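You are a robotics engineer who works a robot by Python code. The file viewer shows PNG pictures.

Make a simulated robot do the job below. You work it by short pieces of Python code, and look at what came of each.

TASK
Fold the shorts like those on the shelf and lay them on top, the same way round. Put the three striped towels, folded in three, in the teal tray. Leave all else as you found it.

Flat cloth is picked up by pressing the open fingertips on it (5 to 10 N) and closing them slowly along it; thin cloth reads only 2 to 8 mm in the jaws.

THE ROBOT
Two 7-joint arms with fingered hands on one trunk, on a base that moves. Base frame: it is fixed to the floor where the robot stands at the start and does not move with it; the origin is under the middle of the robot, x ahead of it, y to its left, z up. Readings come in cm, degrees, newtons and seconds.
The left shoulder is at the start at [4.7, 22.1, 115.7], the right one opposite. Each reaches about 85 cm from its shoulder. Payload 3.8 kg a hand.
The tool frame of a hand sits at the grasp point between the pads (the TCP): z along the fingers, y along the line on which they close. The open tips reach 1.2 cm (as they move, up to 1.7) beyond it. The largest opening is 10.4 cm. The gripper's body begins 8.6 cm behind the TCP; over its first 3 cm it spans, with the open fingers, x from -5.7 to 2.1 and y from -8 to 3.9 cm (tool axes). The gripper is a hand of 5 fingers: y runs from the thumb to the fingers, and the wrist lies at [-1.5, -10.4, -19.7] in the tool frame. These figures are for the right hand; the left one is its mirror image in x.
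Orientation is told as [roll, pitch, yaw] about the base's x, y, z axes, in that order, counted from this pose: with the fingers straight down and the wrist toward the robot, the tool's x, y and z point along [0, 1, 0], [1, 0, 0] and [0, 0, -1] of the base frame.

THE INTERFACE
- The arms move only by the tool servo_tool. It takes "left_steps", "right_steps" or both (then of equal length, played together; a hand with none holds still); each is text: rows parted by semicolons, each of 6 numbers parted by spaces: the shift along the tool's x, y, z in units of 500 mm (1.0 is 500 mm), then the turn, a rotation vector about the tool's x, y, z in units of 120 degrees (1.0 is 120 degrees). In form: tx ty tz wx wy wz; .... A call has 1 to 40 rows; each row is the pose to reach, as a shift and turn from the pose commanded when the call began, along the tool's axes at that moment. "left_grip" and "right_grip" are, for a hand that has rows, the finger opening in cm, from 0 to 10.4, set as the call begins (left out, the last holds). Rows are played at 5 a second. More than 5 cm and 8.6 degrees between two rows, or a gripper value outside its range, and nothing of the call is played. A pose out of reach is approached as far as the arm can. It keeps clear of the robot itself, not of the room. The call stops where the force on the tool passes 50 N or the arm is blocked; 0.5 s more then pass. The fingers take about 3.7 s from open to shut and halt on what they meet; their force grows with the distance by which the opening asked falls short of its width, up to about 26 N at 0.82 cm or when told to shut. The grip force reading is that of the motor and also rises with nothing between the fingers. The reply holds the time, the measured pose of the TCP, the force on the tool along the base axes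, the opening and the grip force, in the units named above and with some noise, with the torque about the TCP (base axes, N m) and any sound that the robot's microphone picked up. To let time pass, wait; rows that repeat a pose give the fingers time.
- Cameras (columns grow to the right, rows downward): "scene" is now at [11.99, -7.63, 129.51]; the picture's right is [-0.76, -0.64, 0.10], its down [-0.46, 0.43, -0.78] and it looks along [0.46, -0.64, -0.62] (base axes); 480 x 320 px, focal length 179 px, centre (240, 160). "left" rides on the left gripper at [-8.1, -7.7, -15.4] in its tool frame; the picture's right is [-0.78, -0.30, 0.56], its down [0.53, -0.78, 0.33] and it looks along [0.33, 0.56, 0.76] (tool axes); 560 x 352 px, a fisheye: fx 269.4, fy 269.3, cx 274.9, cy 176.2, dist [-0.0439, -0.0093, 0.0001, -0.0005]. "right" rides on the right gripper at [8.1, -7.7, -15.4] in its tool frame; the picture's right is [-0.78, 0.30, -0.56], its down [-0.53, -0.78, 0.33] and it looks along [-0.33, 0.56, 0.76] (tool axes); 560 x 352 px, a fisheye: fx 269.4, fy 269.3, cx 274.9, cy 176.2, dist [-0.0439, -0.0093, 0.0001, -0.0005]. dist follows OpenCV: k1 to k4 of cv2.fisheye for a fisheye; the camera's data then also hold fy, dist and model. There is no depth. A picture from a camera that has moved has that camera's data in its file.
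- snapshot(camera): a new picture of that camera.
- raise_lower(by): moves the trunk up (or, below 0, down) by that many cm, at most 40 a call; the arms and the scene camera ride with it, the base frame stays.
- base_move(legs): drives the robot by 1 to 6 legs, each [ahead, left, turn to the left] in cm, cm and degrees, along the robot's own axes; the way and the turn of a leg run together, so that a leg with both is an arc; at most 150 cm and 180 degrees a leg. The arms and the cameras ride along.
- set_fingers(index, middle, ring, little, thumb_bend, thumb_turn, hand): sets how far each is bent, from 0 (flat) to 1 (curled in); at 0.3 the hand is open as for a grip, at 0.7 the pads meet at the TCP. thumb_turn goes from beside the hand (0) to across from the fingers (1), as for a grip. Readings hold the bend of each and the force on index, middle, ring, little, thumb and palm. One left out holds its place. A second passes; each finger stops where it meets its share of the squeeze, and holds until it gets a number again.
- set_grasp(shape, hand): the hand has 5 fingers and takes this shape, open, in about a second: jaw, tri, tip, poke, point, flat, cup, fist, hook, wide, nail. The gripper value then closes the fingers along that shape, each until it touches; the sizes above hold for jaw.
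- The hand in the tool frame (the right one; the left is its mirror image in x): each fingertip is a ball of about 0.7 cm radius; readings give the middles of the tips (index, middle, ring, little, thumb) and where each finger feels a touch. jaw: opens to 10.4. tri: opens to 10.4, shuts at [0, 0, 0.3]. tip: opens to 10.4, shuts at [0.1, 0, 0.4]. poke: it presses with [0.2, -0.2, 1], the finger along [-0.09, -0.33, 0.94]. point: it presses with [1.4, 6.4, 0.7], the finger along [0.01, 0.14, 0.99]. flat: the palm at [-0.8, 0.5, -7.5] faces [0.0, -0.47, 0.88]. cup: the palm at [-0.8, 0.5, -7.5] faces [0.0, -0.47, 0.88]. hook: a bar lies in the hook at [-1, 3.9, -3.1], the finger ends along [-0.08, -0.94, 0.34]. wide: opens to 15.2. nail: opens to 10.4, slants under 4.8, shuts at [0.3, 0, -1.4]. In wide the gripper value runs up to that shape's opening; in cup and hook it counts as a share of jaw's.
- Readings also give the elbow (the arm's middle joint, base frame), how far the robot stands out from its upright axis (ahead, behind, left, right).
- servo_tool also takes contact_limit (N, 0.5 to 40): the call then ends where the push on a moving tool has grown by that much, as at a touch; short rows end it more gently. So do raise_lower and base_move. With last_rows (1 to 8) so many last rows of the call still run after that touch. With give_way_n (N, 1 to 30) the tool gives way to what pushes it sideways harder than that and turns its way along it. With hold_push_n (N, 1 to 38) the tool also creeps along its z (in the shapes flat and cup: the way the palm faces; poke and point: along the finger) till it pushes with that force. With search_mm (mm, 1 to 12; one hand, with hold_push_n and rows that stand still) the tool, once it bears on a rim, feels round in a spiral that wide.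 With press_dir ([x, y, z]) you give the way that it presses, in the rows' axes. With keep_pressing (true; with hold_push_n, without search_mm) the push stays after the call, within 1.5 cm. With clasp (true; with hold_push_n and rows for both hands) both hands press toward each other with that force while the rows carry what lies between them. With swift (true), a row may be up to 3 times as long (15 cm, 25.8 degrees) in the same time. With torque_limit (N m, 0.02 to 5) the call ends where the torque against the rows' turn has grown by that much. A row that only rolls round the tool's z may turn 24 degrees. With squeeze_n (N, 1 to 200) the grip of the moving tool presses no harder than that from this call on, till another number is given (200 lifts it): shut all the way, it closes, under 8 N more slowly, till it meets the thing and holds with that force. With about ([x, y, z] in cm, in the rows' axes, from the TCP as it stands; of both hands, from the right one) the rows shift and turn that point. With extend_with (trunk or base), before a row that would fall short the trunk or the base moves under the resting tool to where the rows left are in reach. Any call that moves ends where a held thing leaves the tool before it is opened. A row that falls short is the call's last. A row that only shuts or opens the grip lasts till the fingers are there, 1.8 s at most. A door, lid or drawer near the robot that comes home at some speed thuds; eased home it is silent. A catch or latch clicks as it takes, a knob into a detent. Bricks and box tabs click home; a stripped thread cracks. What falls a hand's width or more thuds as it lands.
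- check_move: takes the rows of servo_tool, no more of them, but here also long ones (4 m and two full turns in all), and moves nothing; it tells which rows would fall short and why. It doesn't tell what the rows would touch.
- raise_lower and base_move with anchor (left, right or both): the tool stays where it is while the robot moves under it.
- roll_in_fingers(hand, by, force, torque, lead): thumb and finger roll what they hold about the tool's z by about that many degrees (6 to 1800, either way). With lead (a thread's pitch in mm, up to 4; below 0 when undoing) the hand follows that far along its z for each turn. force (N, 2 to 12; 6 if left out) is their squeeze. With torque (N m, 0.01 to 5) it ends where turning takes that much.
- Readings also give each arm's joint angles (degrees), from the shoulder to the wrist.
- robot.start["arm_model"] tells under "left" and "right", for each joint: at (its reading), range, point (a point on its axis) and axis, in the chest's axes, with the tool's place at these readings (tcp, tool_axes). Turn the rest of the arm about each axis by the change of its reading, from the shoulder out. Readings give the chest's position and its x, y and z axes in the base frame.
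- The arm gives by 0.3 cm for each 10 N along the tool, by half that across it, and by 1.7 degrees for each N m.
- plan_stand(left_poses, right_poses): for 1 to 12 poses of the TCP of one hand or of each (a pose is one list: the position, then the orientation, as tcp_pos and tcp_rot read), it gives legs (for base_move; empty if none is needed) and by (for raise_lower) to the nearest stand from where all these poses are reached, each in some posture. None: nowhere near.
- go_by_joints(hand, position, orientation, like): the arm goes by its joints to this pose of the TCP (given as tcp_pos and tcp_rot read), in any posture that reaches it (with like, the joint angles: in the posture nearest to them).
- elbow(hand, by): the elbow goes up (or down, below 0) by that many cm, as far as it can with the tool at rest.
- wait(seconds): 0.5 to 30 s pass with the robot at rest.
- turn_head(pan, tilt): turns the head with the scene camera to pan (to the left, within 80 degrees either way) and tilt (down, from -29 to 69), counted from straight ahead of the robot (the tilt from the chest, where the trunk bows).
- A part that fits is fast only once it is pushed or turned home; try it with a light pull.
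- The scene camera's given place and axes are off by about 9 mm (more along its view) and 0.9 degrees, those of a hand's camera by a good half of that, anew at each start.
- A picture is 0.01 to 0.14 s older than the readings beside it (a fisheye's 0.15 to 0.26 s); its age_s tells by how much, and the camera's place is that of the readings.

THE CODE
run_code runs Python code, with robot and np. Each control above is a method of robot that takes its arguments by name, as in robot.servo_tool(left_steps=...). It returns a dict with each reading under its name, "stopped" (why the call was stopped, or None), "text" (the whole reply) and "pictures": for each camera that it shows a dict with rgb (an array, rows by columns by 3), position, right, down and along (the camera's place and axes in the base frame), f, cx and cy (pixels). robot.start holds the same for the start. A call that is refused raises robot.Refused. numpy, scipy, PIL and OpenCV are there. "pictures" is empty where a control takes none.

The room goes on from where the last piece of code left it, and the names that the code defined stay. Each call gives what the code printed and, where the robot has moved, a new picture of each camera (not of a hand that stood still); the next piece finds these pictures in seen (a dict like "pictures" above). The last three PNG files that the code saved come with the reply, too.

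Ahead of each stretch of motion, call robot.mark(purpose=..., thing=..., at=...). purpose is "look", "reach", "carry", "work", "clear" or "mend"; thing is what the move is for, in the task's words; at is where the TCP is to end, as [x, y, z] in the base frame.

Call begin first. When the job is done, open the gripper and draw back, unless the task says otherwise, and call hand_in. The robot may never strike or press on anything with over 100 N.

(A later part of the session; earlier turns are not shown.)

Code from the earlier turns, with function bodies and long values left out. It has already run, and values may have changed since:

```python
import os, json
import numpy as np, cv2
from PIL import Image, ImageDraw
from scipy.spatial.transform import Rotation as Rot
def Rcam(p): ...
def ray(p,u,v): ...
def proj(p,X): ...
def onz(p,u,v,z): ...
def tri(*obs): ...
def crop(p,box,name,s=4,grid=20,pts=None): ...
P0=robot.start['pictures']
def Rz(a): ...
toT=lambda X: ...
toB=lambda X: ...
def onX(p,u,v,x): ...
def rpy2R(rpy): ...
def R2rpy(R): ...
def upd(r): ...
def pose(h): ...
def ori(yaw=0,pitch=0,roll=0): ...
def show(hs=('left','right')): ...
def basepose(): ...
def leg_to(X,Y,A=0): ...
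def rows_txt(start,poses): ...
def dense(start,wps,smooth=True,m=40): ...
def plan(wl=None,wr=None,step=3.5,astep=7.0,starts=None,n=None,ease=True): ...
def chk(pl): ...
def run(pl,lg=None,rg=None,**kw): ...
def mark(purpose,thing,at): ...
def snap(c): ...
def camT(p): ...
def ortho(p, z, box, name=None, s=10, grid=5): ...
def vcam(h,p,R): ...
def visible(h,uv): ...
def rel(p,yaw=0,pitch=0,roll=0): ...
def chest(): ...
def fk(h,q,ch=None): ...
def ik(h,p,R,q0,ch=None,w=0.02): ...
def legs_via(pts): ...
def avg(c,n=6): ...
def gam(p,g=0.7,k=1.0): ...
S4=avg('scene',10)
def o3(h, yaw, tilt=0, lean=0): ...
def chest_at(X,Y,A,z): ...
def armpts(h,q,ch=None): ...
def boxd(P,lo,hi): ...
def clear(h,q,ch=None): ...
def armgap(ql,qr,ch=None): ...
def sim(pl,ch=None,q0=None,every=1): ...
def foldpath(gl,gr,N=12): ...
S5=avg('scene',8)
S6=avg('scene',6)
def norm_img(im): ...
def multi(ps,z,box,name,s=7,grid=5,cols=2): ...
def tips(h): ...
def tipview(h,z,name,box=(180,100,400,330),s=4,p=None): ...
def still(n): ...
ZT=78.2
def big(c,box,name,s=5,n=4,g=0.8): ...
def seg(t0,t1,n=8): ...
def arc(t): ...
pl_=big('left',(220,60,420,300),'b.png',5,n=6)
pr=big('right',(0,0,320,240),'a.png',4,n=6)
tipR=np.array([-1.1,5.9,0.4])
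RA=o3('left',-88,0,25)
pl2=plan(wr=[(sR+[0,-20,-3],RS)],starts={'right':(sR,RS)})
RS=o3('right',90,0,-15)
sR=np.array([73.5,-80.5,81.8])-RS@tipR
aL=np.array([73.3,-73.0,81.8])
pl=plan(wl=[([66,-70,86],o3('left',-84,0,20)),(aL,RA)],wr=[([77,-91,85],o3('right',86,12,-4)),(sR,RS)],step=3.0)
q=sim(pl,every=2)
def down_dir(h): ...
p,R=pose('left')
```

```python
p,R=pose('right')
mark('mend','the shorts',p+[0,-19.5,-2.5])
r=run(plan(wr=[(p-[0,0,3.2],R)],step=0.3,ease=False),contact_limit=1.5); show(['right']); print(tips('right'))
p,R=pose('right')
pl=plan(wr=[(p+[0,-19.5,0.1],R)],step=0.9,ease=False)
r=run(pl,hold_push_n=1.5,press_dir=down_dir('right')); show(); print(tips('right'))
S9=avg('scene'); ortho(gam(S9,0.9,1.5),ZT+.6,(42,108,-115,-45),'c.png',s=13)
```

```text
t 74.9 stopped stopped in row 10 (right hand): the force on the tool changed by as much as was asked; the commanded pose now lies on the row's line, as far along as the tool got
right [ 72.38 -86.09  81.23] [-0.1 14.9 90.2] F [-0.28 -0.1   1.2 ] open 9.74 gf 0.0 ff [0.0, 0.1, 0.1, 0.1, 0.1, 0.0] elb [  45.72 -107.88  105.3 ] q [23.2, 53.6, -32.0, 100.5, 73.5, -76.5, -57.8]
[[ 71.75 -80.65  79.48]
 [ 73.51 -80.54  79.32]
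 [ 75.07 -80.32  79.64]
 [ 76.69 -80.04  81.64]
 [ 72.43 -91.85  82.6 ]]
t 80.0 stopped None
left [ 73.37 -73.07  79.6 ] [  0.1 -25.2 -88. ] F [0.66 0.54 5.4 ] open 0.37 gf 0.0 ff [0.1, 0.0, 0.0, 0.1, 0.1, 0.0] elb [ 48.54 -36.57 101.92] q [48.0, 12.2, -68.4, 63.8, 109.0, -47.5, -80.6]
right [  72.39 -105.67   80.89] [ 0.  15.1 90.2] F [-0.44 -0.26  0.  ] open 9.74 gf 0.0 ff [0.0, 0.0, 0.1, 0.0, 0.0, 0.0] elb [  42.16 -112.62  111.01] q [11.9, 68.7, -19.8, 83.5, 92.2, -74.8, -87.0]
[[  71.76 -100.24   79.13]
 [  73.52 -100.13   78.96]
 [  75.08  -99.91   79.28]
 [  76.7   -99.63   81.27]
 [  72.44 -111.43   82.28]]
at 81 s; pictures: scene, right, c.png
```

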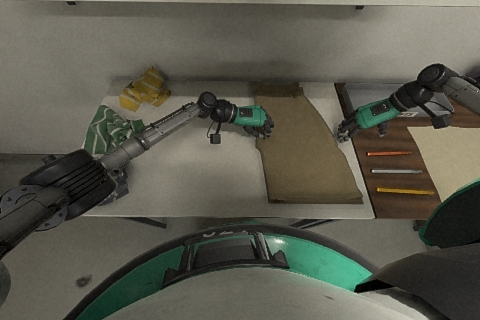

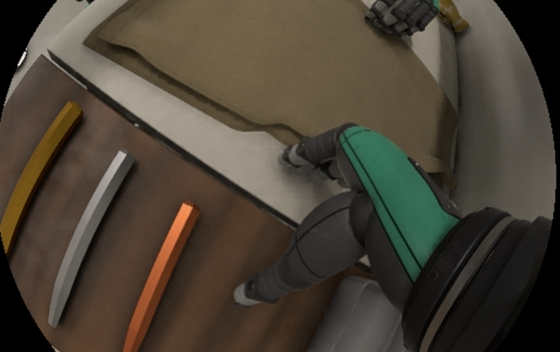

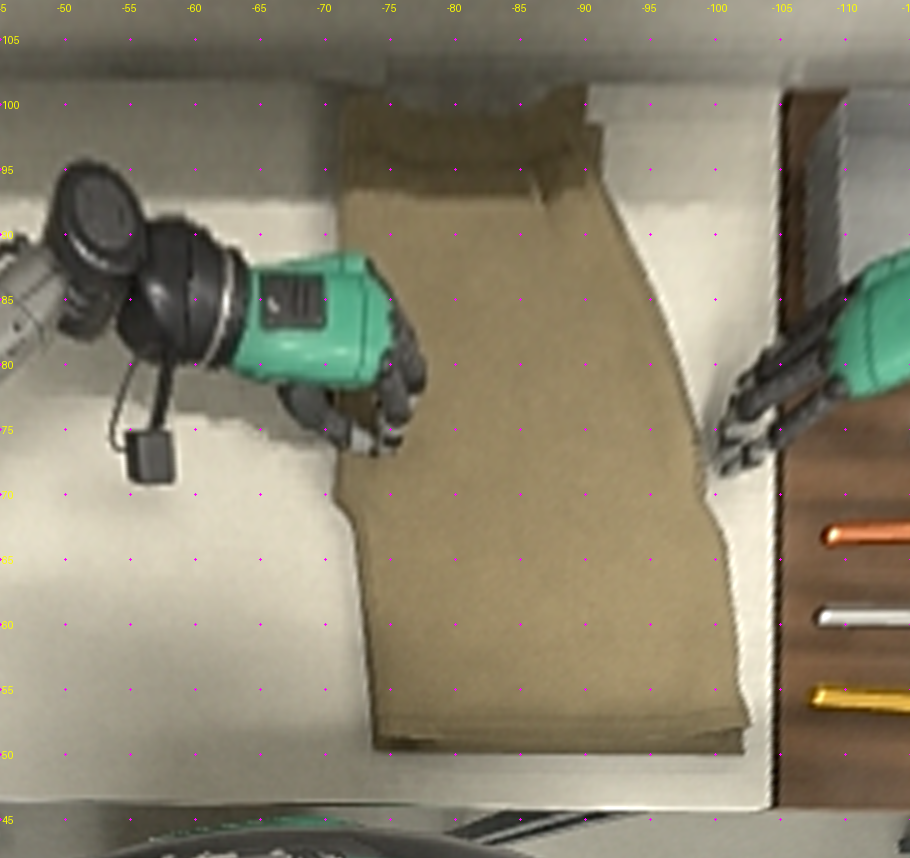

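```python
def loadp(n,c):
    d=json.load(open(f'pics/{n:03d}_{c}.json')); d={k:(np.array(v) if isinstance(v,list) else v) for k,v in d.items()}; d['rgb']=np.array(Image.open(f'pics/{n:03d}_{c}.png').convert('RGB')); return camT(d)
ps=[loadp(n,'scene') for n in (20,23,26)]; print([p['position'] for p in ps])
S3=ps[-1]
crop(gam(S3,1,1.3),(55,50,195,110),'a.png',10,10)
crop(gam(S6,1,1.25),(225,5,375,90),'b.png',9,10)
pr=big('right',(300,60,520,260),'c.png',5)
```

```text
[array([  9.48, -23.65, 128.19]), array([  4.29, -25.02, 149.35]), array([  4.22, -25.  , 149.29])]
at 84 s; pictures: a.png, b.png, c.png
```

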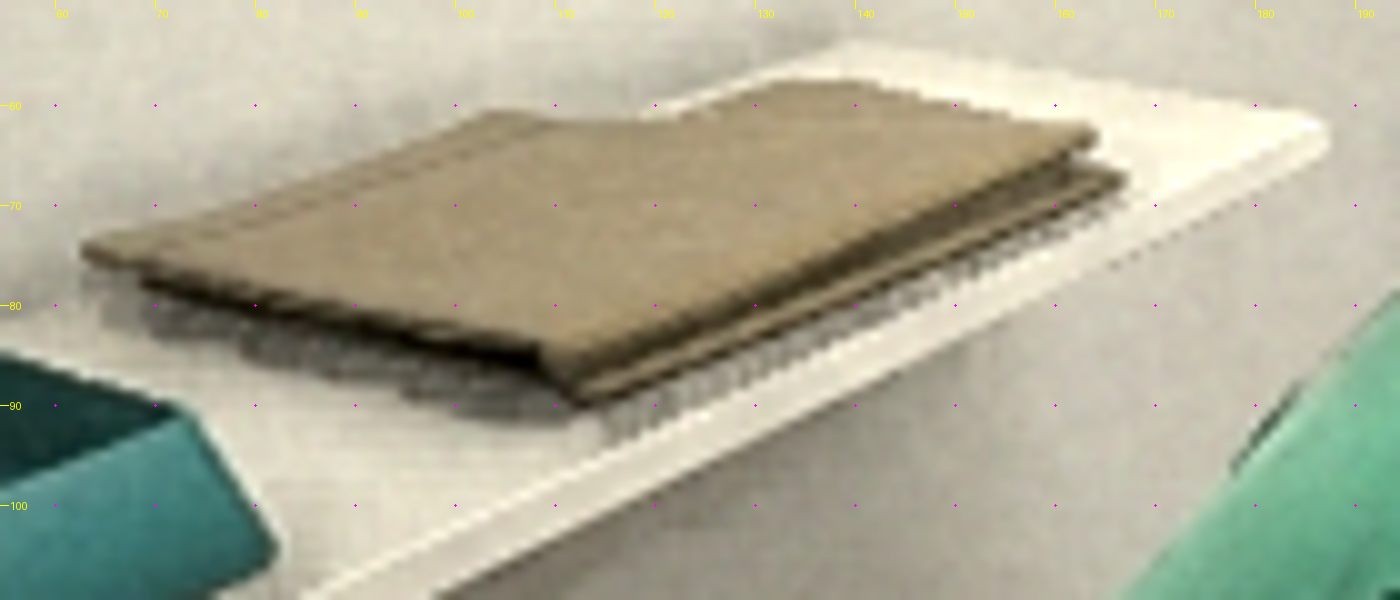

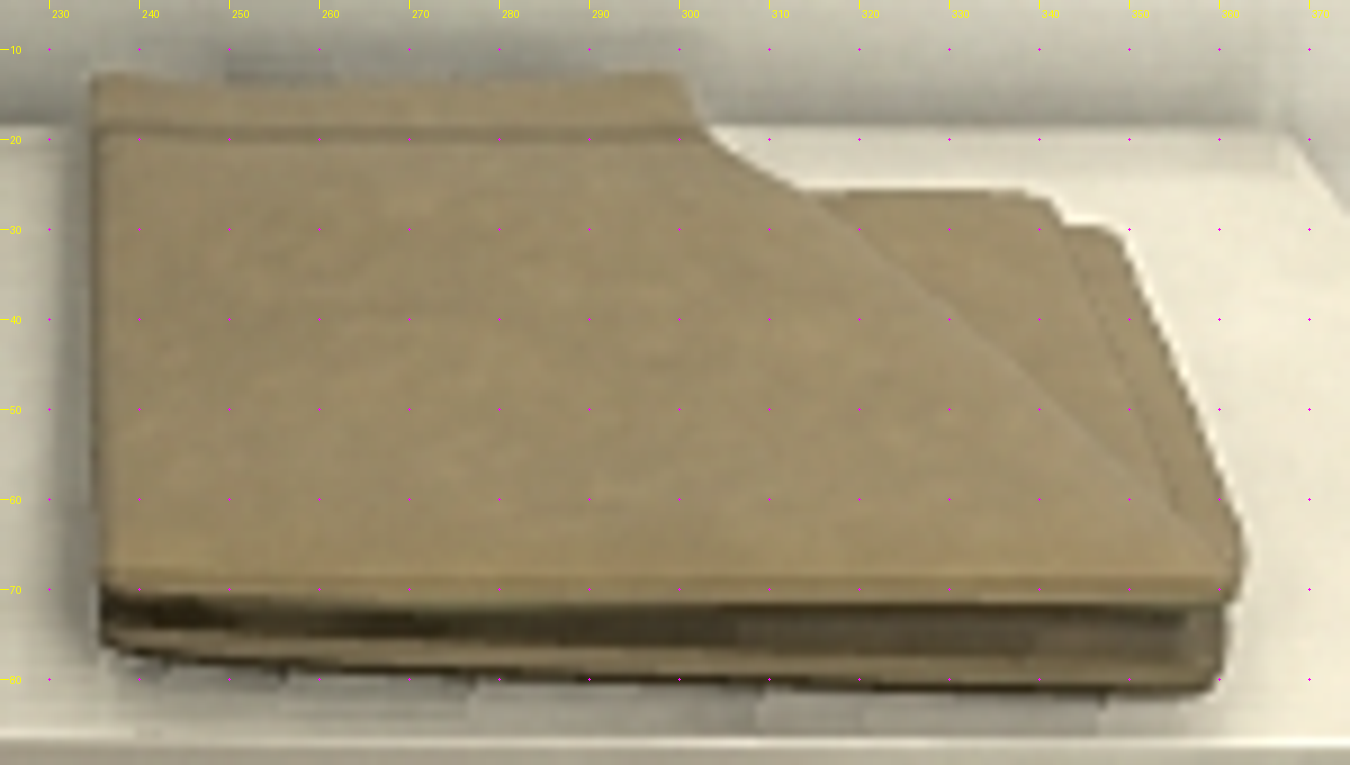

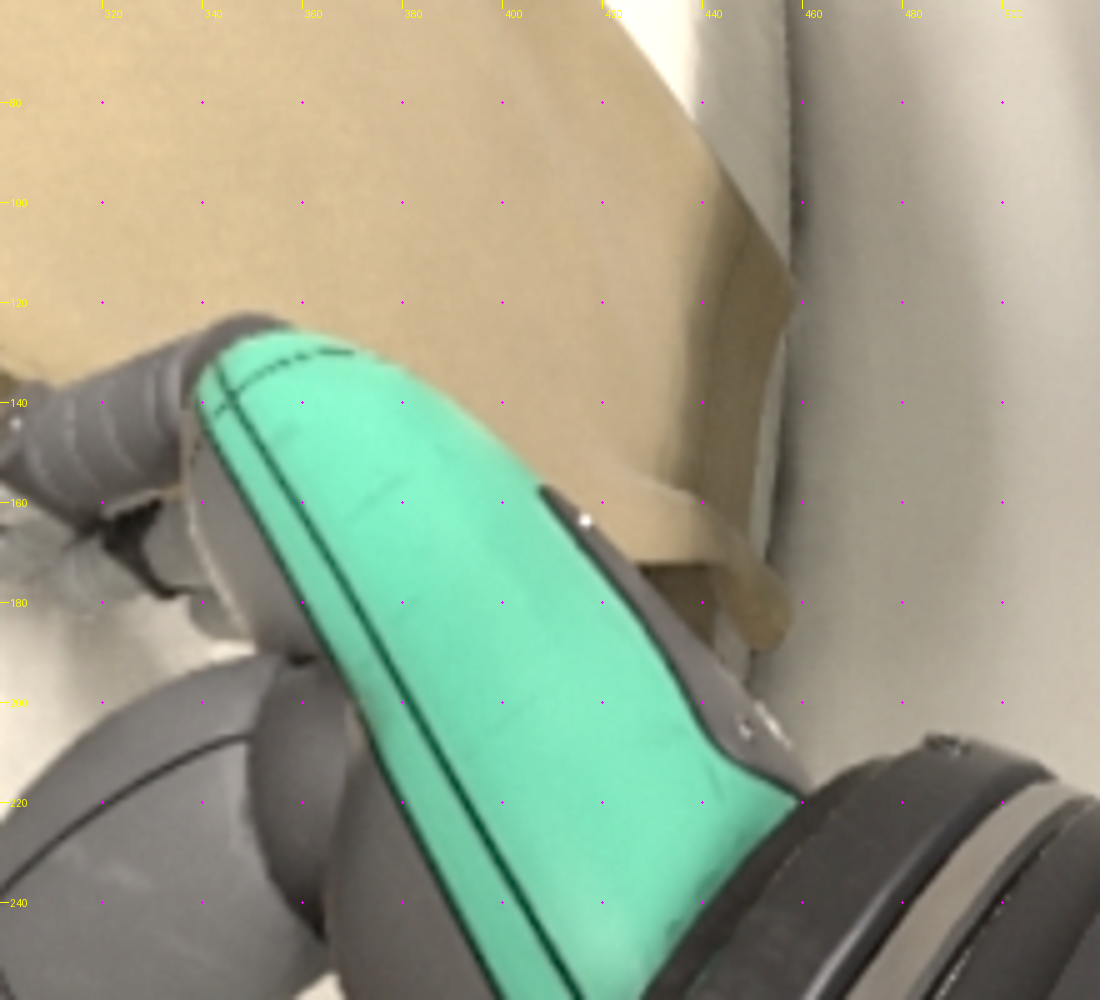

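```python
S0=camT(P0['scene'])
F={'waist BL':[(S3,62.5,74),(S4,222.7,87.6),(S5,263,100.8),(S6,234.7,12.8)],
'waist BR':[(S3,104,60.3),(S4,270.7,87.5),(S5,319.5,103.7),(S6,299.7,12.7),(S0,285,37.5)],
'top FL':[(S3,108.5,84),(S4,218,121),(S5,261,147),(S6,236,68),(S0,296,44.5)],
'top FR':[(S3,164,62.7),(S4,314.5,122),(S5,384,158),(S6,362,69.5),(S0,339.7,47.5)],
'low FR':[(S3,167,67),(S4,313,129.5),(S5,381.5,167),(S6,359.5,80),(S0,340.3,52)],
'hem BR':[(S3,133,57.7),(S4,300.3,95.6),(S5,357.8,116.8),(S6,341,26)],
'shelf BR':[(S3,139,53.5),(S4,322,91.3),(S5,382.3,111.5),(S6,368,19)],
'shelf FR':[(S3,187,61.5),(S4,358,136),(S5,446,179),(S6,418,87),(S0,357.5,55.5)]}
for k,v in F.items(): print(k,*tri(*v))
ortho(gam(S6,1,1.25),122.8,(68,105,-108,-58),'a.png',s=20)
ortho(gam(S6,1,1.25),125.6,(68,105,-60,-8),'b.png',s=20)
```

```text
waist BL [ 98.89 -63.68 123.08] [0.15, 0.17, 0.26, 0.24]
waist BR [ 99.28 -82.79 123.13] [0.58, 0.19, 0.44, 0.12, 0.34]
top FL [ 72.43 -64.2  123.28] [0.59, 0.17, 0.45, 0.22, 0.16]
top FR [ 72.18 -92.   123.05] [0.39, 0.23, 0.31, 0.05, 0.19]
low FR [ 70.75 -91.68 121.5 ] [0.38, 0.18, 0.27, 0.14, 0.21]
hem BR [ 93.75 -93.81 121.98] [0.47, 0.17, 0.48, 0.22]
shelf BR [ 102.94 -105.84  120.06] [0.68, 0.21, 0.58, 0.34]
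shelf FR [  69.48 -104.7   120.51] [0.34, 0.43, 0.14, 0.28, 0.2]
at 84 s; pictures: a.png, b.png
```

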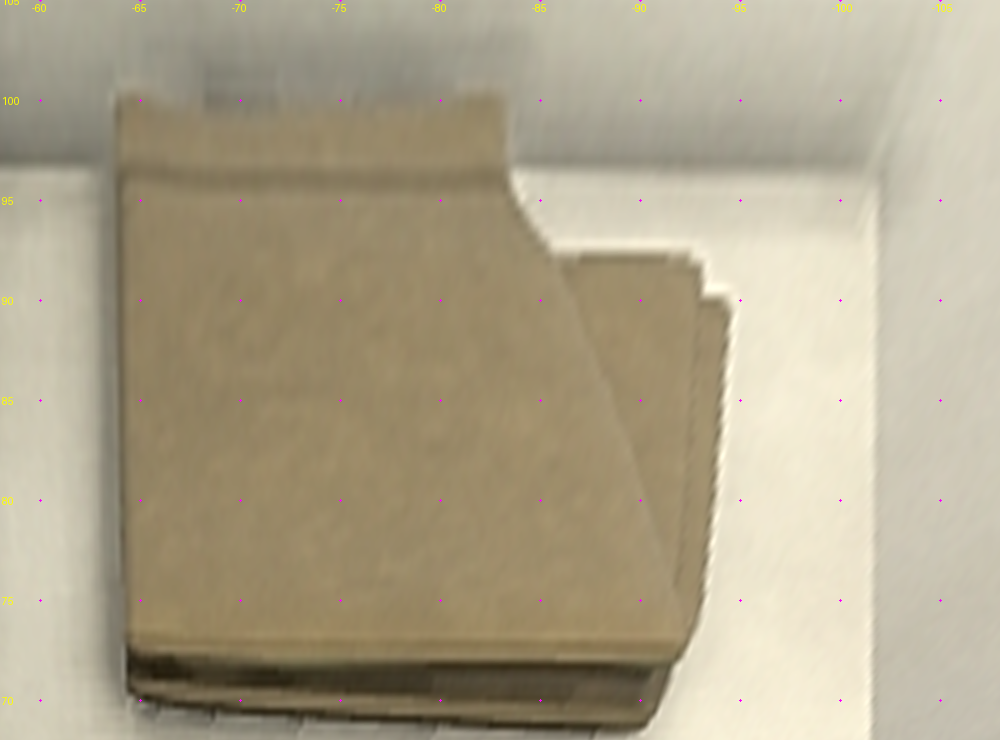

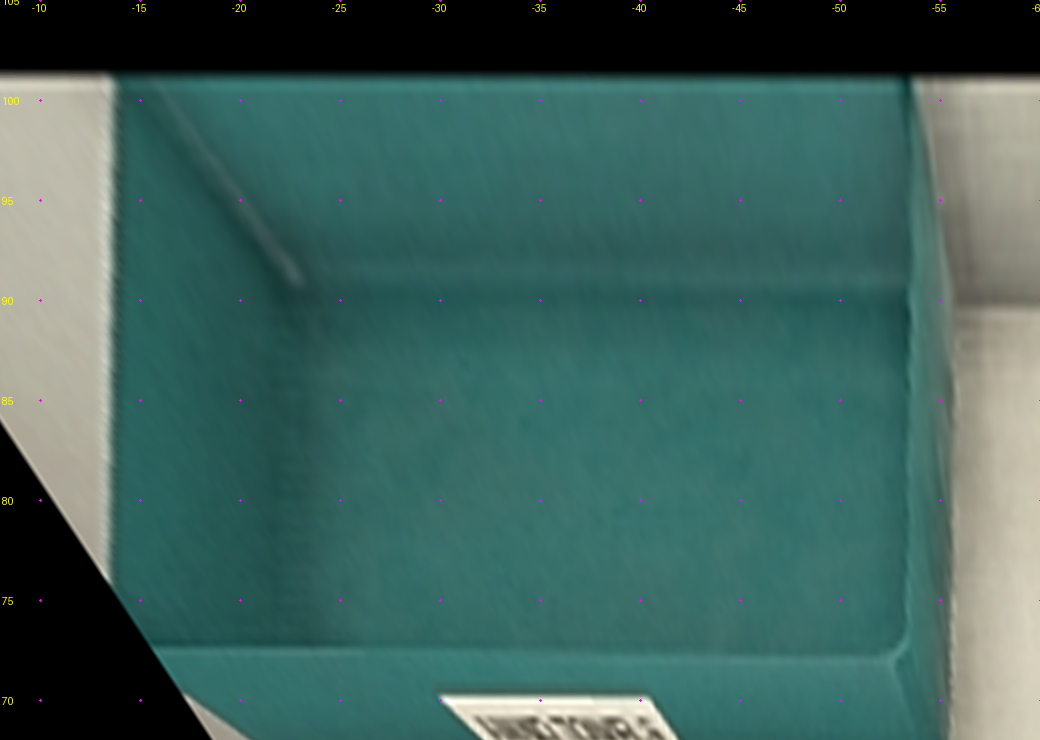

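```python
SHELF=([69.3,-106,118.0],[105,-10,120.5]); WALL=([103,-300,0],[120,300,300])
import glob
fs=sorted(glob.glob('pics/*_left.json')); out=[]
for f in fs:
    d=json.load(open(f)); out.append((int(f[5:8]),toT(d['position']).round(0)))
last=None
for n,p in out:
    if last is None or np.abs(p-last).max()>1: print(n,p)
    last=p
```

```text
0 [ 49.  -3. 117.]
6 [ 49. -24. 117.]
23 [ 49. -24. 137.]
26 [ 18.  18. 119.]
29 [ 42. -42. 119.]
49 [ 50. -33. 119.]
76 [ 50. -33. 105.]
78 [ 46. -38.  99.]
80 [ 46. -37.  95.]
101 [ 46. -66. 109.]
125 [ 46. -83.  94.]
134 [ 43. -64. 106.]
152 [ 65. -60.  90.]
at 84 s; pictures: none, as the robot has not moved
```

```python
p=loadp(125,'left'); crop(gam(p,0.8,1.8),(270,180,370,270),'a.png',9,0)
p=loadp(103,'left'); crop(gam(p,0.8,1.8),(270,180,370,270),'b.png',9,0)
```

```text
at 84 s; pictures: a.png, b.png
```

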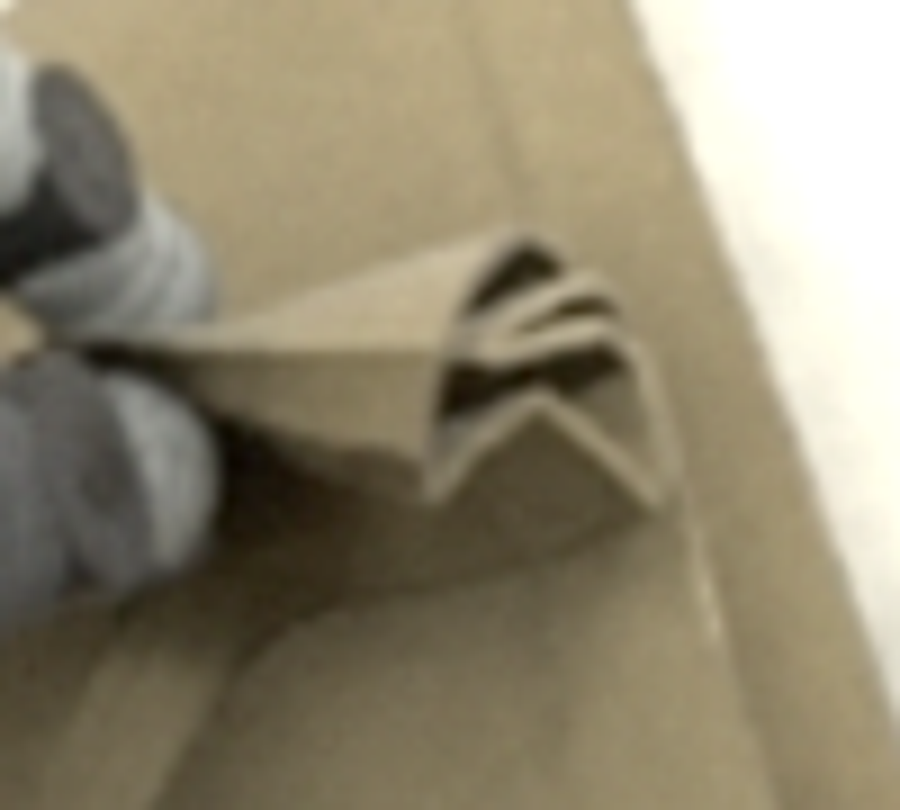

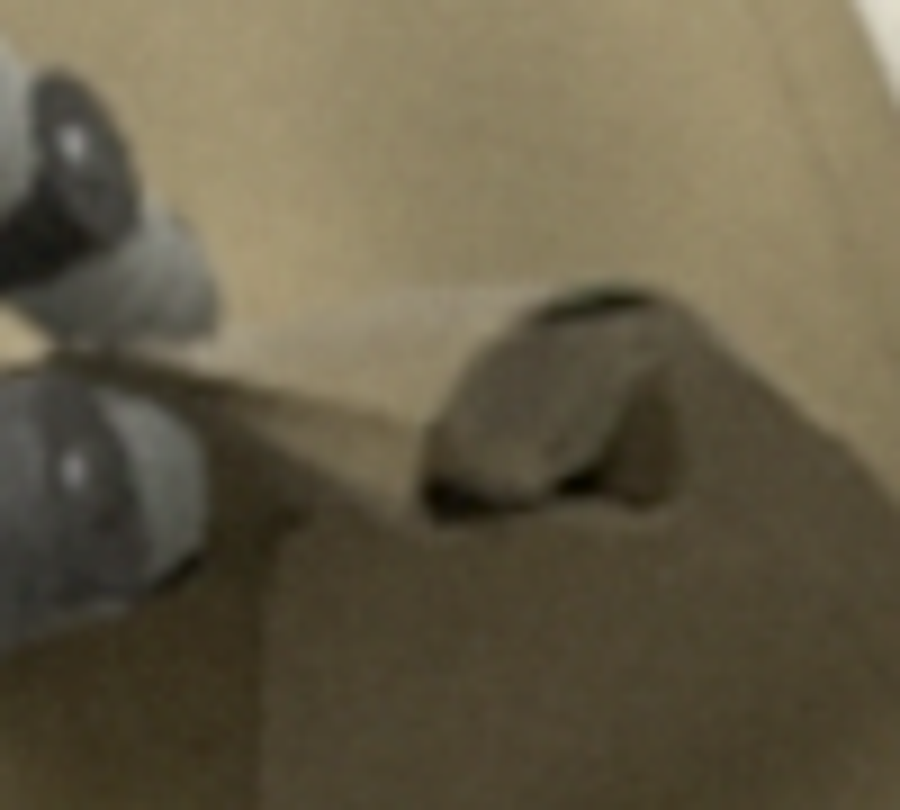

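```python
def chest_at(X,Y,A,z):
    cx=np.interp(z,[116.2,122.3,136.56],[0.84,-1.2,-2.87]); pt=np.interp(z,[116.2,122.3,136.56],[7.5,4.0,0.1])
    Rb=Rz(np.radians(A)); return np.array([X,Y,0])+Rb@np.array([cx,0,z]), Rb@Rot.from_euler('y',pt,degrees=True).as_matrix()
def Ry(a): return Rot.from_euler('y',a,degrees=True).as_matrix()
GL=o3('left',-12,-5,1); GR=o3('right',12,-5,1)
def both(X,Yc,z,pitch,hw=9.75):
    return (np.array([X,Yc+hw,z]),Ry(pitch)@GL),(np.array([X,Yc-hw,z]),Ry(pitch)@GR)
def path(L,**k):
    A=[both(*a,**k) for a in L]; return [a for a,b in A],[b for a,b in A]
a,b=both(73.2,-84.75,79.3,0); st={'left':a,'right':b}
ch=chest_at(20,-79,0,122.3)
q0={h:ik(h,*st[h],np.array([10,35,0,90,45,-60,0.]),ch)[0] for h in st}
pl=plan(*path([(72,-84.75,86,0),(64,-82,100,-12),(62,-79,110,-22)]),starts=st); q=sim(pl,ch,q0,3)
ch=chest_at(20,-79,0,137.5); a,b=both(61,-79,125,-22); st={'left':a,'right':b}
pl=plan(*path([(63,-78,140,-35),(68,-77.5,149,-45),(84,-77.5,150,-55),(96,-77.5,147,-58),(77,-77.5,126,-70)]),starts=st); q=sim(pl,ch,q,3)
```

```text
0  | l [ 73 -75  81] e0.0 q[ 21   6 -27  92   7 -67  18] el[ 34 -55  95] c[12.9  7.8 25.1] | r [ 73 -94  81] e0.0 q[ 17  19 -18  97  22 -65   9] el[  32 -110   96] c[12.9  7.8 25.1] gap 4.6
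3  | l [ 70 -74  90] e0.0 q[ 19   8 -26 112   6 -80  19] el[ 33 -54  95] c[ 9.5 14.3 28.7] | r [ 70 -94  90] e0.0 q[ 15  22 -16 116  21 -77  15] el[  31 -111   96] c[ 9.5 15.5 28.7] gap 4.6
6  | l [ 65 -72  99] e0.0 q[ 16  12 -25 132   4 -90  20] el[ 31 -52  94] c[ 8.2 16.  34. ] | r [ 65 -92  99] e0.0 q[ 13  22 -15 135  17 -86  20] el[  30 -112   96] c[ 8.2 17.9 34. ] gap 4.6
9  | l [ 62 -70 108] e0.2 q[ 22  12 -21 144   6 -99  18] el[ 34 -52  95] c[ 5.1 15.1 36.6] | r [ 62 -89 108] e0.4 q[ 24  20 -20 144  13 -98  24] el[  35 -110   97] c[ 5.  15.8 36.4] gap 4.4
10  | l [ 62 -69 110] e0.8 q[  25   10  -19  144    7 -102   16] el[ 36 -53  96] c[ 4.3 14.8 36.6] | r [ 62 -89 110] e0.8 q[  28   20  -22  144   13 -101   25] el[  37 -110   98] c[ 4.3 15.8 36.6] gap 4.1
0  | l [ 61 -69 127] e0.4 q[  22   10  -19  144    7 -101   15] el[ 34 -53 112] c[ 8.4 29.6 37.8] | r [ 61 -89 127] e0.3 q[ 26  21 -22 144  13 -99  26] el[  36 -110  114] c[ 8.5 31.2 37.8] gap 4.4
3  | l [ 63 -68 137] e0.0 q[  38    7  -16  142    8 -107   13] el[ 41 -54 116] c[17.  32.6 37.2] | r [ 63 -88 137] e0.0 q[  43   16  -22  142   14 -105   25] el[  42 -108  119] c[17.  34.7 37.2] gap 4.6
6  | l [ 66 -68 146] e0.0 q[  52    5  -13  133   10 -103   10] el[ 46 -55 122] c[17.4 37.9 33.8] | r [ 66 -87 146] e0.0 q[  57   13  -22  131   14 -101   22] el[  47 -107  124] c[17.  40.1 33.8] gap 4.6
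9  | l [ 75 -68 149] e0.0 q[ 55   5 -12 117   9 -84   6] el[ 47 -55 123] c[16.3 39.3 25.6] | r [ 75 -87 149] e0.0 q[ 60  13 -22 116  11 -82  18] el[  47 -107  125] c[16.6 41.4 25.6] gap 4.6
12  | l [ 85 -68 150] e0.0 q[ 59   5 -13  97   9 -61   2] el[ 48 -55 125] c[13.8 40.8 15.7] | r [ 85 -87 150] e0.0 q[ 63  11 -24  96   9 -60  15] el[  48 -106  127] c[14.4 42.7 15.7] gap 4.6
15  | l [ 95 -68 147] e0.0 q[ 66   3 -14  71  11 -40  -2] el[ 49 -56 128] c[11.6 44.2  5.8] | r [ 95 -87 147] e0.0 q[ 69   7 -25  69   9 -39  12] el[  49 -103  130] c[12.3 45.7  5.8] gap 4.6
18  | l [ 90 -68 140] e0.0 q[ 45   5 -13  92   6 -37   0] el[ 44 -55 119] c[10.6 35.1 11.6] | r [ 90 -87 140] e0.0 q[ 49  10 -23  91  -2 -37  17] el[  45 -105  121] c[10.8 36.5 11.6] gap 4.6
21  | l [ 83 -68 132] e0.0 q[ 24   5 -12 109   0 -28   1] el[ 35 -55 112] c[ 8.  29.6 18.7] | r [ 83 -87 132] e0.0 q[ 27  10 -21 108 -14 -30  20] el[  37 -105  113] c[ 8.  30.2 18.7] gap 4.6
24  | l [ 77 -68 126] e0.0 q[  6   4 -12 117  -5 -15   0] el[ 27 -55 109] c[ 2.8 29.4 24.5] | r [ 77 -87 126] e0.0 q[  8   6 -18 116 -25 -17  20] el[  28 -103  109] c[ 2.8 29.4 24.5] gap 4.6
at 84 s; pictures: none, as the robot has not moved
```

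```python
BX,BY=17.5,-79
def via_base(p,R,B):
    # pose that will become (p,R) once the base stands at B
    x,y,a=basepose(); Rb=Rz(np.radians(a-B[2])); return np.array([x,y,0])+Rb@(np.array(p,float)-[B[0],B[1],0]), Rb@R
a,b=both(73.2,-84.75,85,0); tl=via_base(*a,(BX,BY,0)); tr=via_base(*b,(BX,BY,0)); print(tl[0],tr[0])
pL,RL=pose('left'); pR,RR=pose('right')
pl=plan(wl=[(pL+[0,1,4],RL),tl],wr=[(pR+[0,0,4],RR),tr],step=4,astep=8); r=chk(pl); q=sim(pl,every=2)
```

```text
[ 83.08 -53.56  85.  ] [ 85.69 -72.89  85.  ]
every row is in reach
left fingertips at the last pose, as now bent (base frame): [[61.7, -78.6, 84.4], [62.3, -77.1, 84.2], [63.0, -75.6, 84.5], [63.8, -74.1, 85.6], [60.3, -77.3, 84.4]]
right fingertips at the last pose, as now bent (base frame): [[63.0, -96.1, 84.9], [63.3, -97.8, 84.7], [63.4, -99.4, 84.9], [63.1, -101.2, 86.7], [51.5, -96.8, 84.7]]
0  | l [ 73 -73  81] e0.0 q[ 49  15 -69  68 108 -48 -77] el[ 49 -35 102] c[17.1  6.7 23.9] | r [  72 -106   83] e0.0 q[ 11  71 -19  86  94 -76 -86] el[  42 -113  112] c[ 7.8 10.  24.6] gap 24.1
2  | l [ 75 -70  84] e0.0 q[ 51  23 -71  79 102 -40 -59] el[ 48 -31 104] c[14.3  9.2 23.3] | r [  74 -101   85] e0.0 q[ 14  69 -18  91  92 -73 -71] el[  42 -113  112] c[ 4.8 12.1 22.9] gap 23.1
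4  | l [ 76 -66  84] e0.0 q[ 54  29 -75  86  86 -31 -31] el[ 48 -29 105] c[12.8  9.7 21.6] | r [ 77 -95  85] e0.0 q[ 18  64 -21  94  85 -68 -52] el[  44 -111  109] c[ 4.9 12.1 20.8] gap 21.1
6  | l [ 78 -63  84] e0.0 q[ 52  31 -72  90  63 -34   0] el[ 47 -27 105] c[11.2 10.3 19.8] | r [ 79 -89  85] e0.0 q[ 21  57 -24  97  74 -64 -32] el[  45 -109  107] c[ 5.4 12.1 18.4] gap 19.2
8  | l [ 80 -59  85] e0.0 q[ 50  32 -67  93  45 -42  22] el[ 46 -27 105] c[ 9.6 10.8 18.1] | r [ 81 -83  85] e0.0 q[ 25  49 -27  98  60 -62 -12] el[  47 -106  104] c[ 6.  12.  16.2] gap 17.3
10  | l [ 82 -56  85] e0.0 q[ 50  30 -64  92  35 -53  37] el[ 46 -28 104] c[ 8.1 11.4 16.3] | r [ 84 -77  85] e0.0 q[ 28  39 -29  97  44 -63   7] el[  48 -102  101] c[ 6.6 11.9 13.9] gap 10.1
12  | l [ 83 -54  85] e0.0 q[ 51  28 -63  90  30 -61  46] el[ 47 -29 105] c[ 7.  11.8 15.1] | r [ 86 -73  85] e0.0 q[ 30  30 -31  94  31 -64  21] el[ 50 -98 100] c[ 7.  11.8 12.2] gap 4.6
at 86 s; pictures: scene
```

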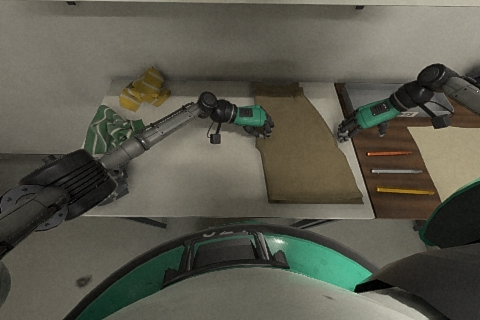

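```python
a,b=both(73.2,-84.75,84,0)
pl=plan(wl=[(pL+[0,0,3.5],RL),a],wr=[(pR+[0,0,3.5],RR),b],step=4,astep=8); r=chk(pl)
if 'short' not in r['text']:
    mark('reach','the shorts',b[0])
    r=run(pl,lg=10.4,rg=10.4); show()
    r=upd(robot.base_move(legs=legs_via([(BX,BY,0)]),anchor='both')); show(); print(basepose())
```

```text
every row is in reach
left fingertips at the last pose, as now bent (base frame): [[45.2, -95.7, 83.4], [46.1, -94.3, 83.2], [46.9, -92.9, 83.5], [47.9, -91.5, 84.5], [44.0, -94.3, 83.4]]
right fingertips at the last pose, as now bent (base frame): [[44.2, -113.2, 83.9], [44.2, -114.9, 83.6], [44.1, -116.6, 83.9], [43.6, -118.3, 85.6], [32.7, -112.4, 83.7]]
t 91.1 stopped None
left [ 73.15 -74.9   83.74] [ -5.1  -0.7 -11.9] F [ 0.15  0.48 -0.1 ] open 9.86 gf 0.1 ff [0.0, 0.1, 0.0, 0.0, 0.0, 0.1] elb [ 47.93 -40.61 100.19] q [44.5, 4.6, -71.2, 90.5, 11.9, -73.0, 57.1]
right [ 73.3  -94.45  84.01] [ 4.9 -1.1 12.1] F [0.  0.  0.3] open 9.74 gf 0.1 ff [0.1, 0.0, 0.0, 0.1, 0.1, 0.1] elb [  40.85 -115.28  121.92] q [-6.6, 93.3, -25.3, 118.4, 40.0, -24.6, 57.2]
t 95.3 stopped None
left [ 73.1  -74.89  83.74] [ -5.2  -0.7 -12.3] F [ 0.16 -0.16 -0.2 ] open 9.86 gf 0.0 ff [0.1, 0.1, 0.0, 0.0, 0.1, 0.1] elb [ 40.16 -46.01 103.3 ] q [47.6, 26.7, -59.3, 88.4, 28.7, -60.6, 43.4]
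right [ 73.19 -94.37  83.99] [ 4.9 -0.9 11.7] F [-0.06 -0.13  0.  ] open 9.74 gf 0.0 ff [0.0, 0.0, 0.0, 0.0, 0.1, 0.1] elb [  35.15 -116.49  101.79] q [35.0, 35.4, -40.4, 93.4, 34.2, -59.9, 26.9]
(np.float64(17.43320033448401), np.float64(-79.07227533148232), np.float64(0.3000000000000007))
at 95 s; pictures: scene, right, left
```

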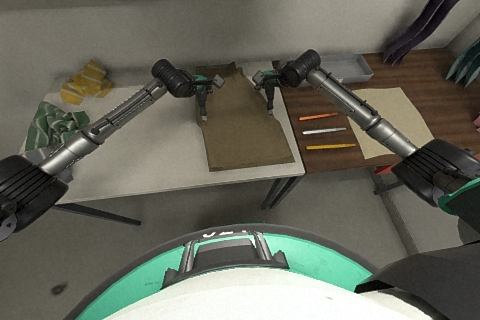

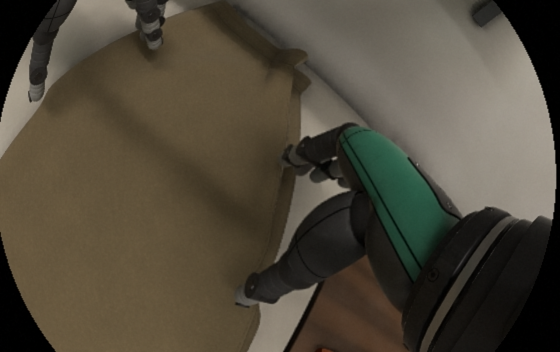

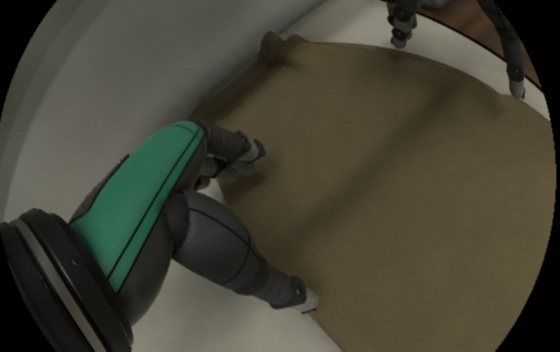

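```python
pr=avg('right',5); pl_=avg('left',5)
tipview('right',78.8,'a.png',box=(180,30,380,340),s=4,p=pr); tipview('left',78.8,'b.png',box=(180,20,380,340),s=4,p=pl_)
S10=avg('scene'); multi([S10,pr,pl_],78.9,(45,105,-106,-66),'c.png',s=12,cols=3)
```

```text
at 101 s; pictures: b.png, _t.png, c.png
```

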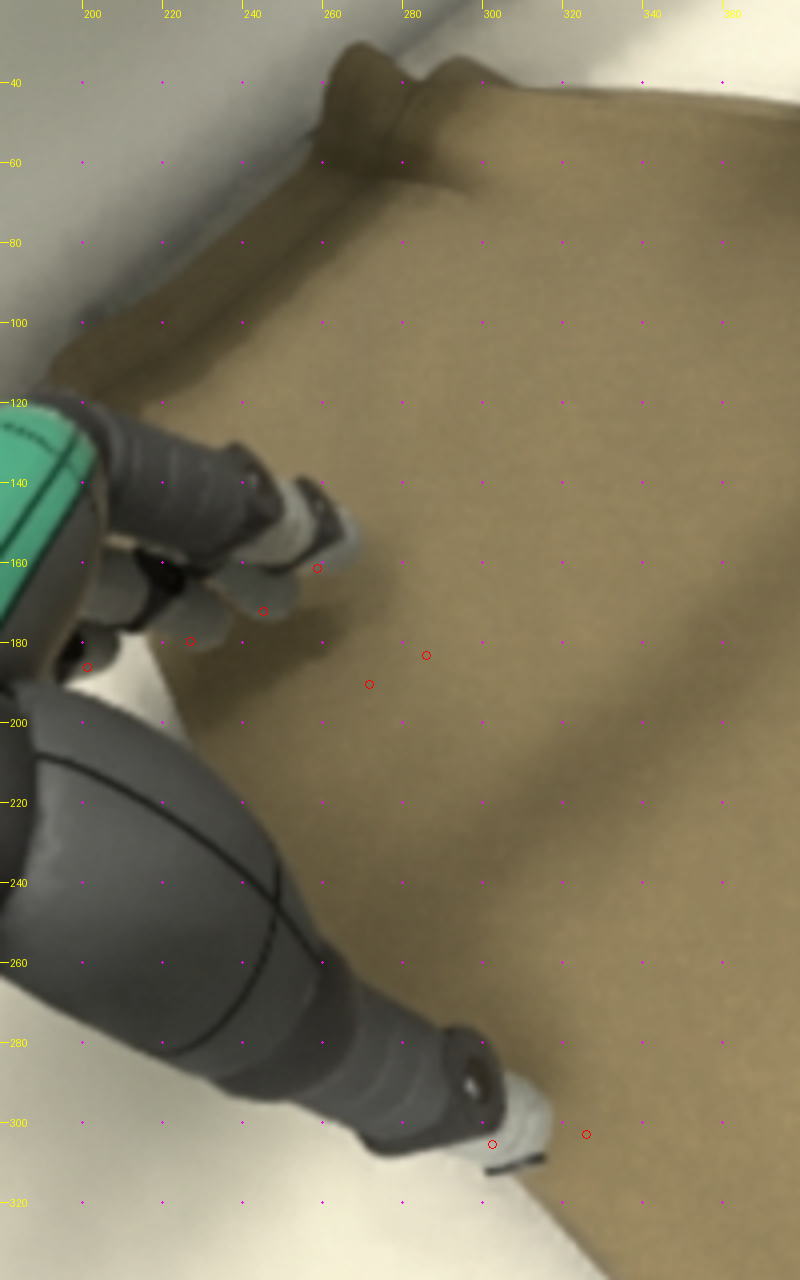

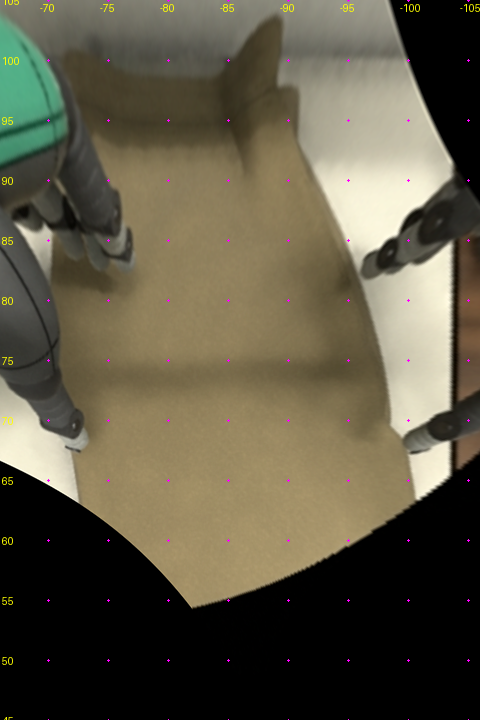

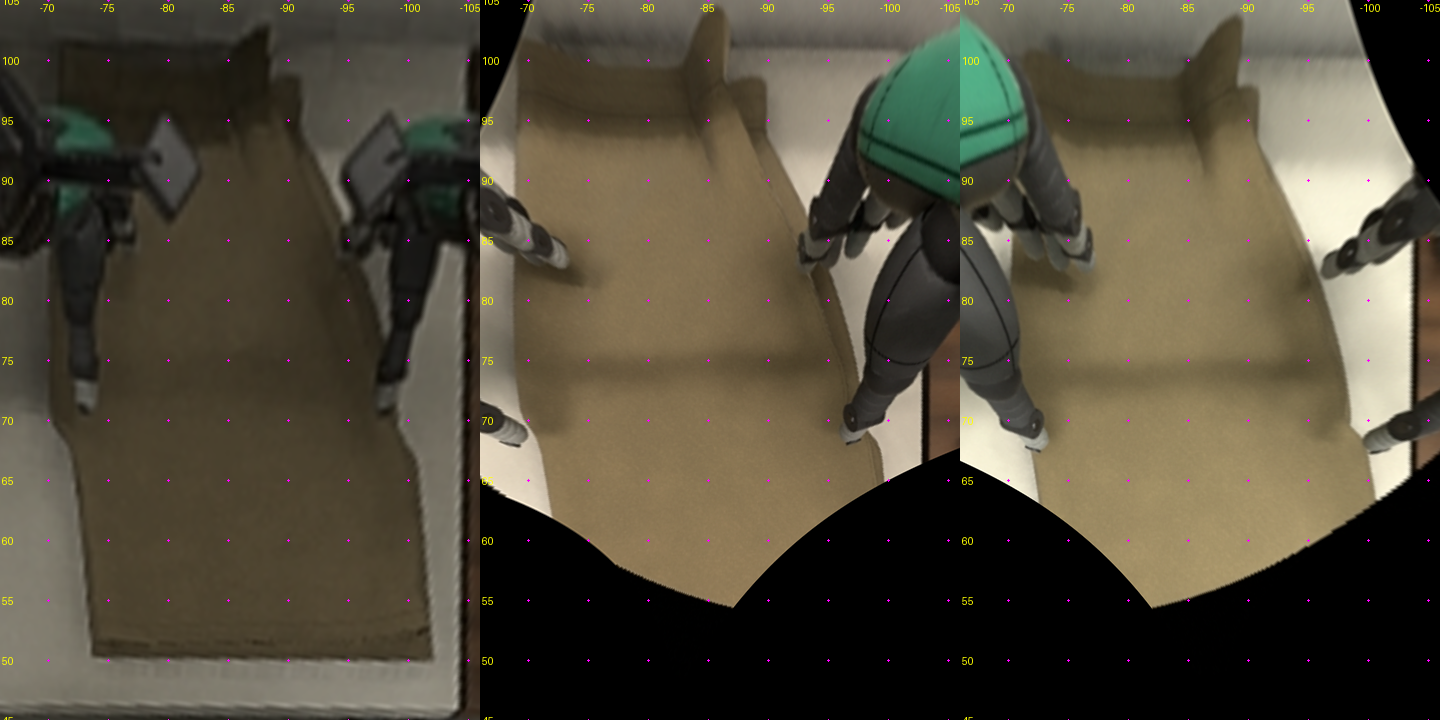

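View /workdir/runs/start0/a.png

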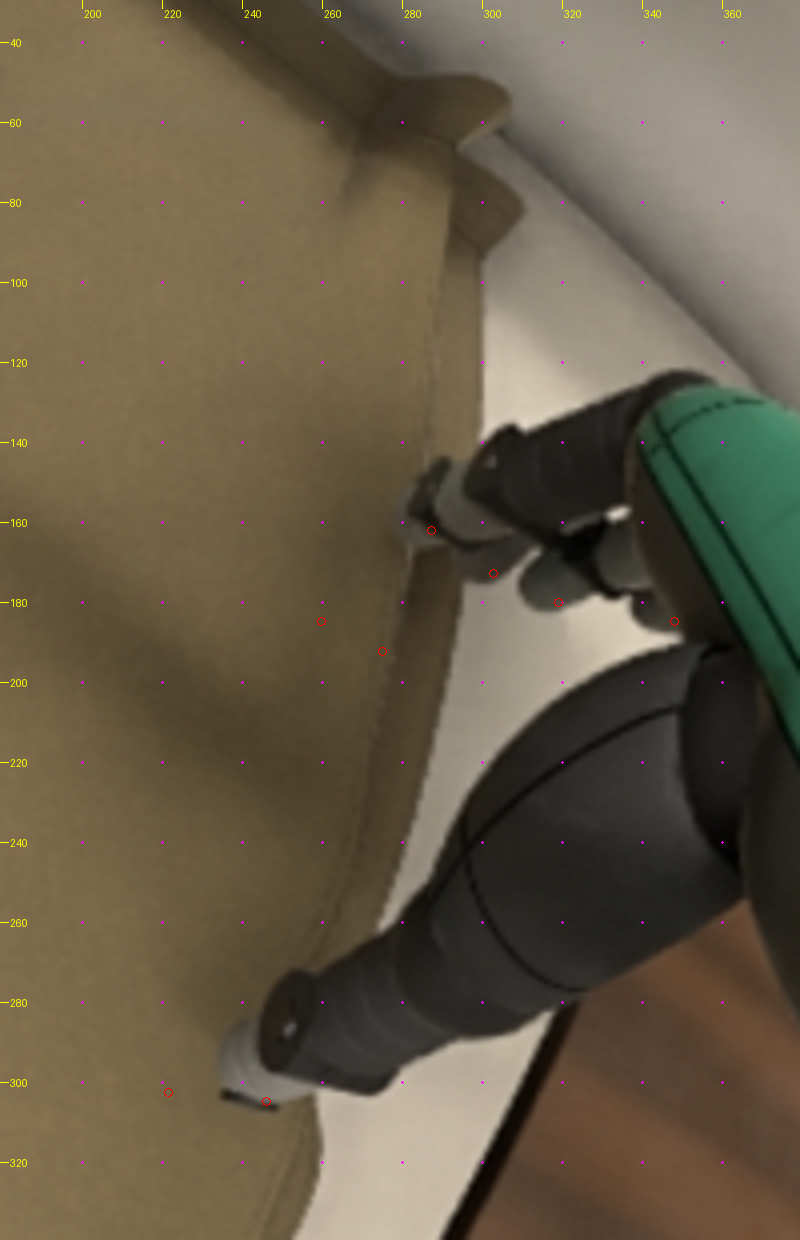

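```python
GL=o3('left',-12,-5,1); GR=o3('right',12,-5,1.5)
pl=plan(wl=[([73.2,-74.7,81.2],GL),([73.2,-74.7,78.7],GL)],wr=[([73.4,-93.1,81.5],GR),([73.4,-93.1,79.0],GR)],step=0.5,ease=False)
mark('reach','the shorts',[73.4,-93.1,79.4])
r=run(pl,contact_limit=4); show()
r=upd(robot.servo_tool(left_steps=still(4),right_steps=still(4),hold_push_n=8)); show()
r=upd(robot.servo_tool(left_steps=still(16),right_steps=still(16),left_grip=0,right_grip=0,hold_push_n=8)); show(); print(tips('left'),tips('right'))
```

```text
t 104.1 stopped stopped in row 11 (right hand): the force on the tool changed by as much as was asked; the commanded pose now lies on the row's line, as far along as the tool got
left [ 73.25 -74.75  79.37] [ -5.1  -1.1 -11.9] F [0.06 0.44 0.6 ] open 9.88 gf 0.1 ff [0.1, 0.0, 0.1, 0.0, 0.0, 0.0] elb [ 39.44 -46.93 101.99] q [44.6, 24.8, -60.2, 82.9, 25.2, -54.8, 43.8]
right [ 73.46 -93.03  79.83] [ 4.8 -1.5 11.7] F [-0.41 -0.35  1.4 ] open 9.71 gf 0.1 ff [0.0, 0.0, 0.0, 0.0, 0.0, 0.0] elb [  34.87 -114.79  100.51] q [33.3, 31.8, -42.3, 87.8, 30.0, -54.3, 27.1]
t 105.5 stopped None
left [ 73.3  -74.8   79.11] [ -5.1  -1.2 -11.8] F [0.84 0.93 8.3 ] open 9.84 gf 0.0 ff [0.0, 0.0, 0.0, 0.0, 0.0, 0.0] elb [ 39.4  -47.14 101.88] q [44.5, 24.4, -60.2, 82.0, 24.9, -54.2, 43.7]
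right [ 73.45 -93.06  79.67] [ 4.8 -1.9 11.7] F [-1.48 -0.3   6.7 ] open 9.32 gf 0.0 ff [0.0, 0.0, 0.0, 0.1, 0.0, 0.0] elb [  34.9  -114.8   100.39] q [33.1, 31.7, -42.3, 87.5, 29.7, -53.5, 27.1]
t 113.8 stopped None
left [ 73.21 -74.94  79.31] [ -5.4  -1.5 -12. ] F [-0.08 -1.93  8.7 ] open 0.36 gf 25.8 ff [0.0, 0.0, 0.0, 0.0, 0.0, 0.0] elb [ 39.4  -47.14 101.88] q [44.4, 24.5, -60.0, 82.5, 24.9, -54.2, 43.7]
right [ 73.41 -92.91  80.04] [ 4.9 -1.9 12. ] F [-0.62  2.43  8.4 ] open 1.09 gf 26.0 ff [0.0, 0.1, 0.0, 0.0, 0.0, 0.0] elb [  34.87 -114.79  100.5 ] q [33.3, 31.8, -42.2, 87.9, 30.2, -54.0, 26.8]
[[ 72.97 -75.56  79.06]
 [ 73.71 -73.92  79.08]
 [ 73.77 -72.32  79.12]
 [ 78.15 -71.48  80.24]
 [ 71.34 -74.76  79.05]] [[ 75.47 -91.89  79.88]
 [ 74.08 -94.05  79.42]
 [ 74.78 -95.38  79.84]
 [ 78.15 -96.4   80.97]
 [ 73.21 -92.41  80.27]]
at 114 s; pictures: scene, right, left
```

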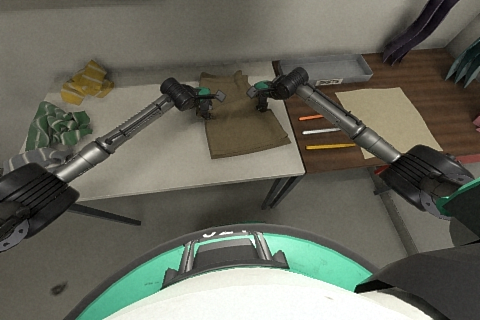

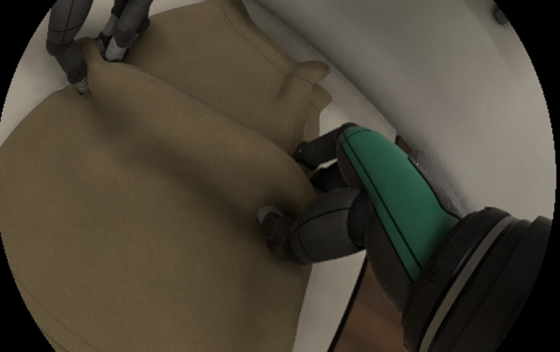

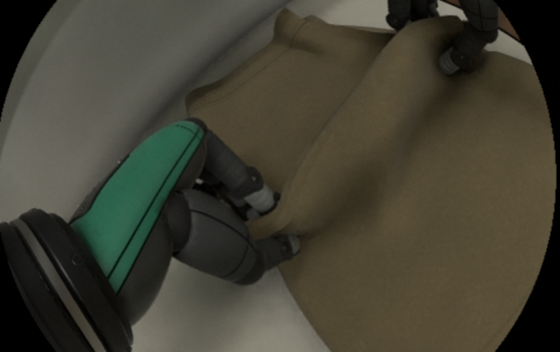

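```python
HW=9.15; YM=-83.9
def both(X,Yc,z,pitch,hw=None):
    hw=hw or HW
    return (np.array([X,Yc+hw,z-0.15]),Ry(pitch)@GL),(np.array([X,Yc-hw,z+0.15]),Ry(pitch)@GR)
pl=plan(*path([(73.2,YM,83,0),(71,YM,91,-3)]),step=1.8)
mark('work','the shorts',[71,YM-HW,91])
r=run(pl); show()
pr=big('right',(0,0,400,352),'a.png',3); pl_=big('left',(160,0,560,352),'b.png',3); p=big('scene',(150,30,330,190),'c.png',6)
```

```text
t 115.8 stopped None
left [ 71.11 -74.69  90.33] [ -4.2  -3.5 -11.8] F [ 0.41 -2.72 -0.8 ] open 0.29 gf 25.8 ff [0.0, 0.1, 0.0, 0.0, 0.0, 0.0] elb [ 39.92 -44.09 104.3 ] q [48.3, 30.8, -56.5, 101.8, 27.7, -69.8, 46.8]
right [ 71.08 -93.07  90.49] [ 4.6 -3.9 12.2] F [-0.53  2.78 -1.1 ] open 0.99 gf 26.0 ff [0.1, 0.1, 0.0, 0.0, 0.0, 0.0] elb [  34.46 -117.89  102.5 ] q [34.2, 38.4, -37.1, 106.5, 33.2, -67.5, 31.1]
at 116 s; pictures: scene, right, left, a.png, b.png, c.png
```

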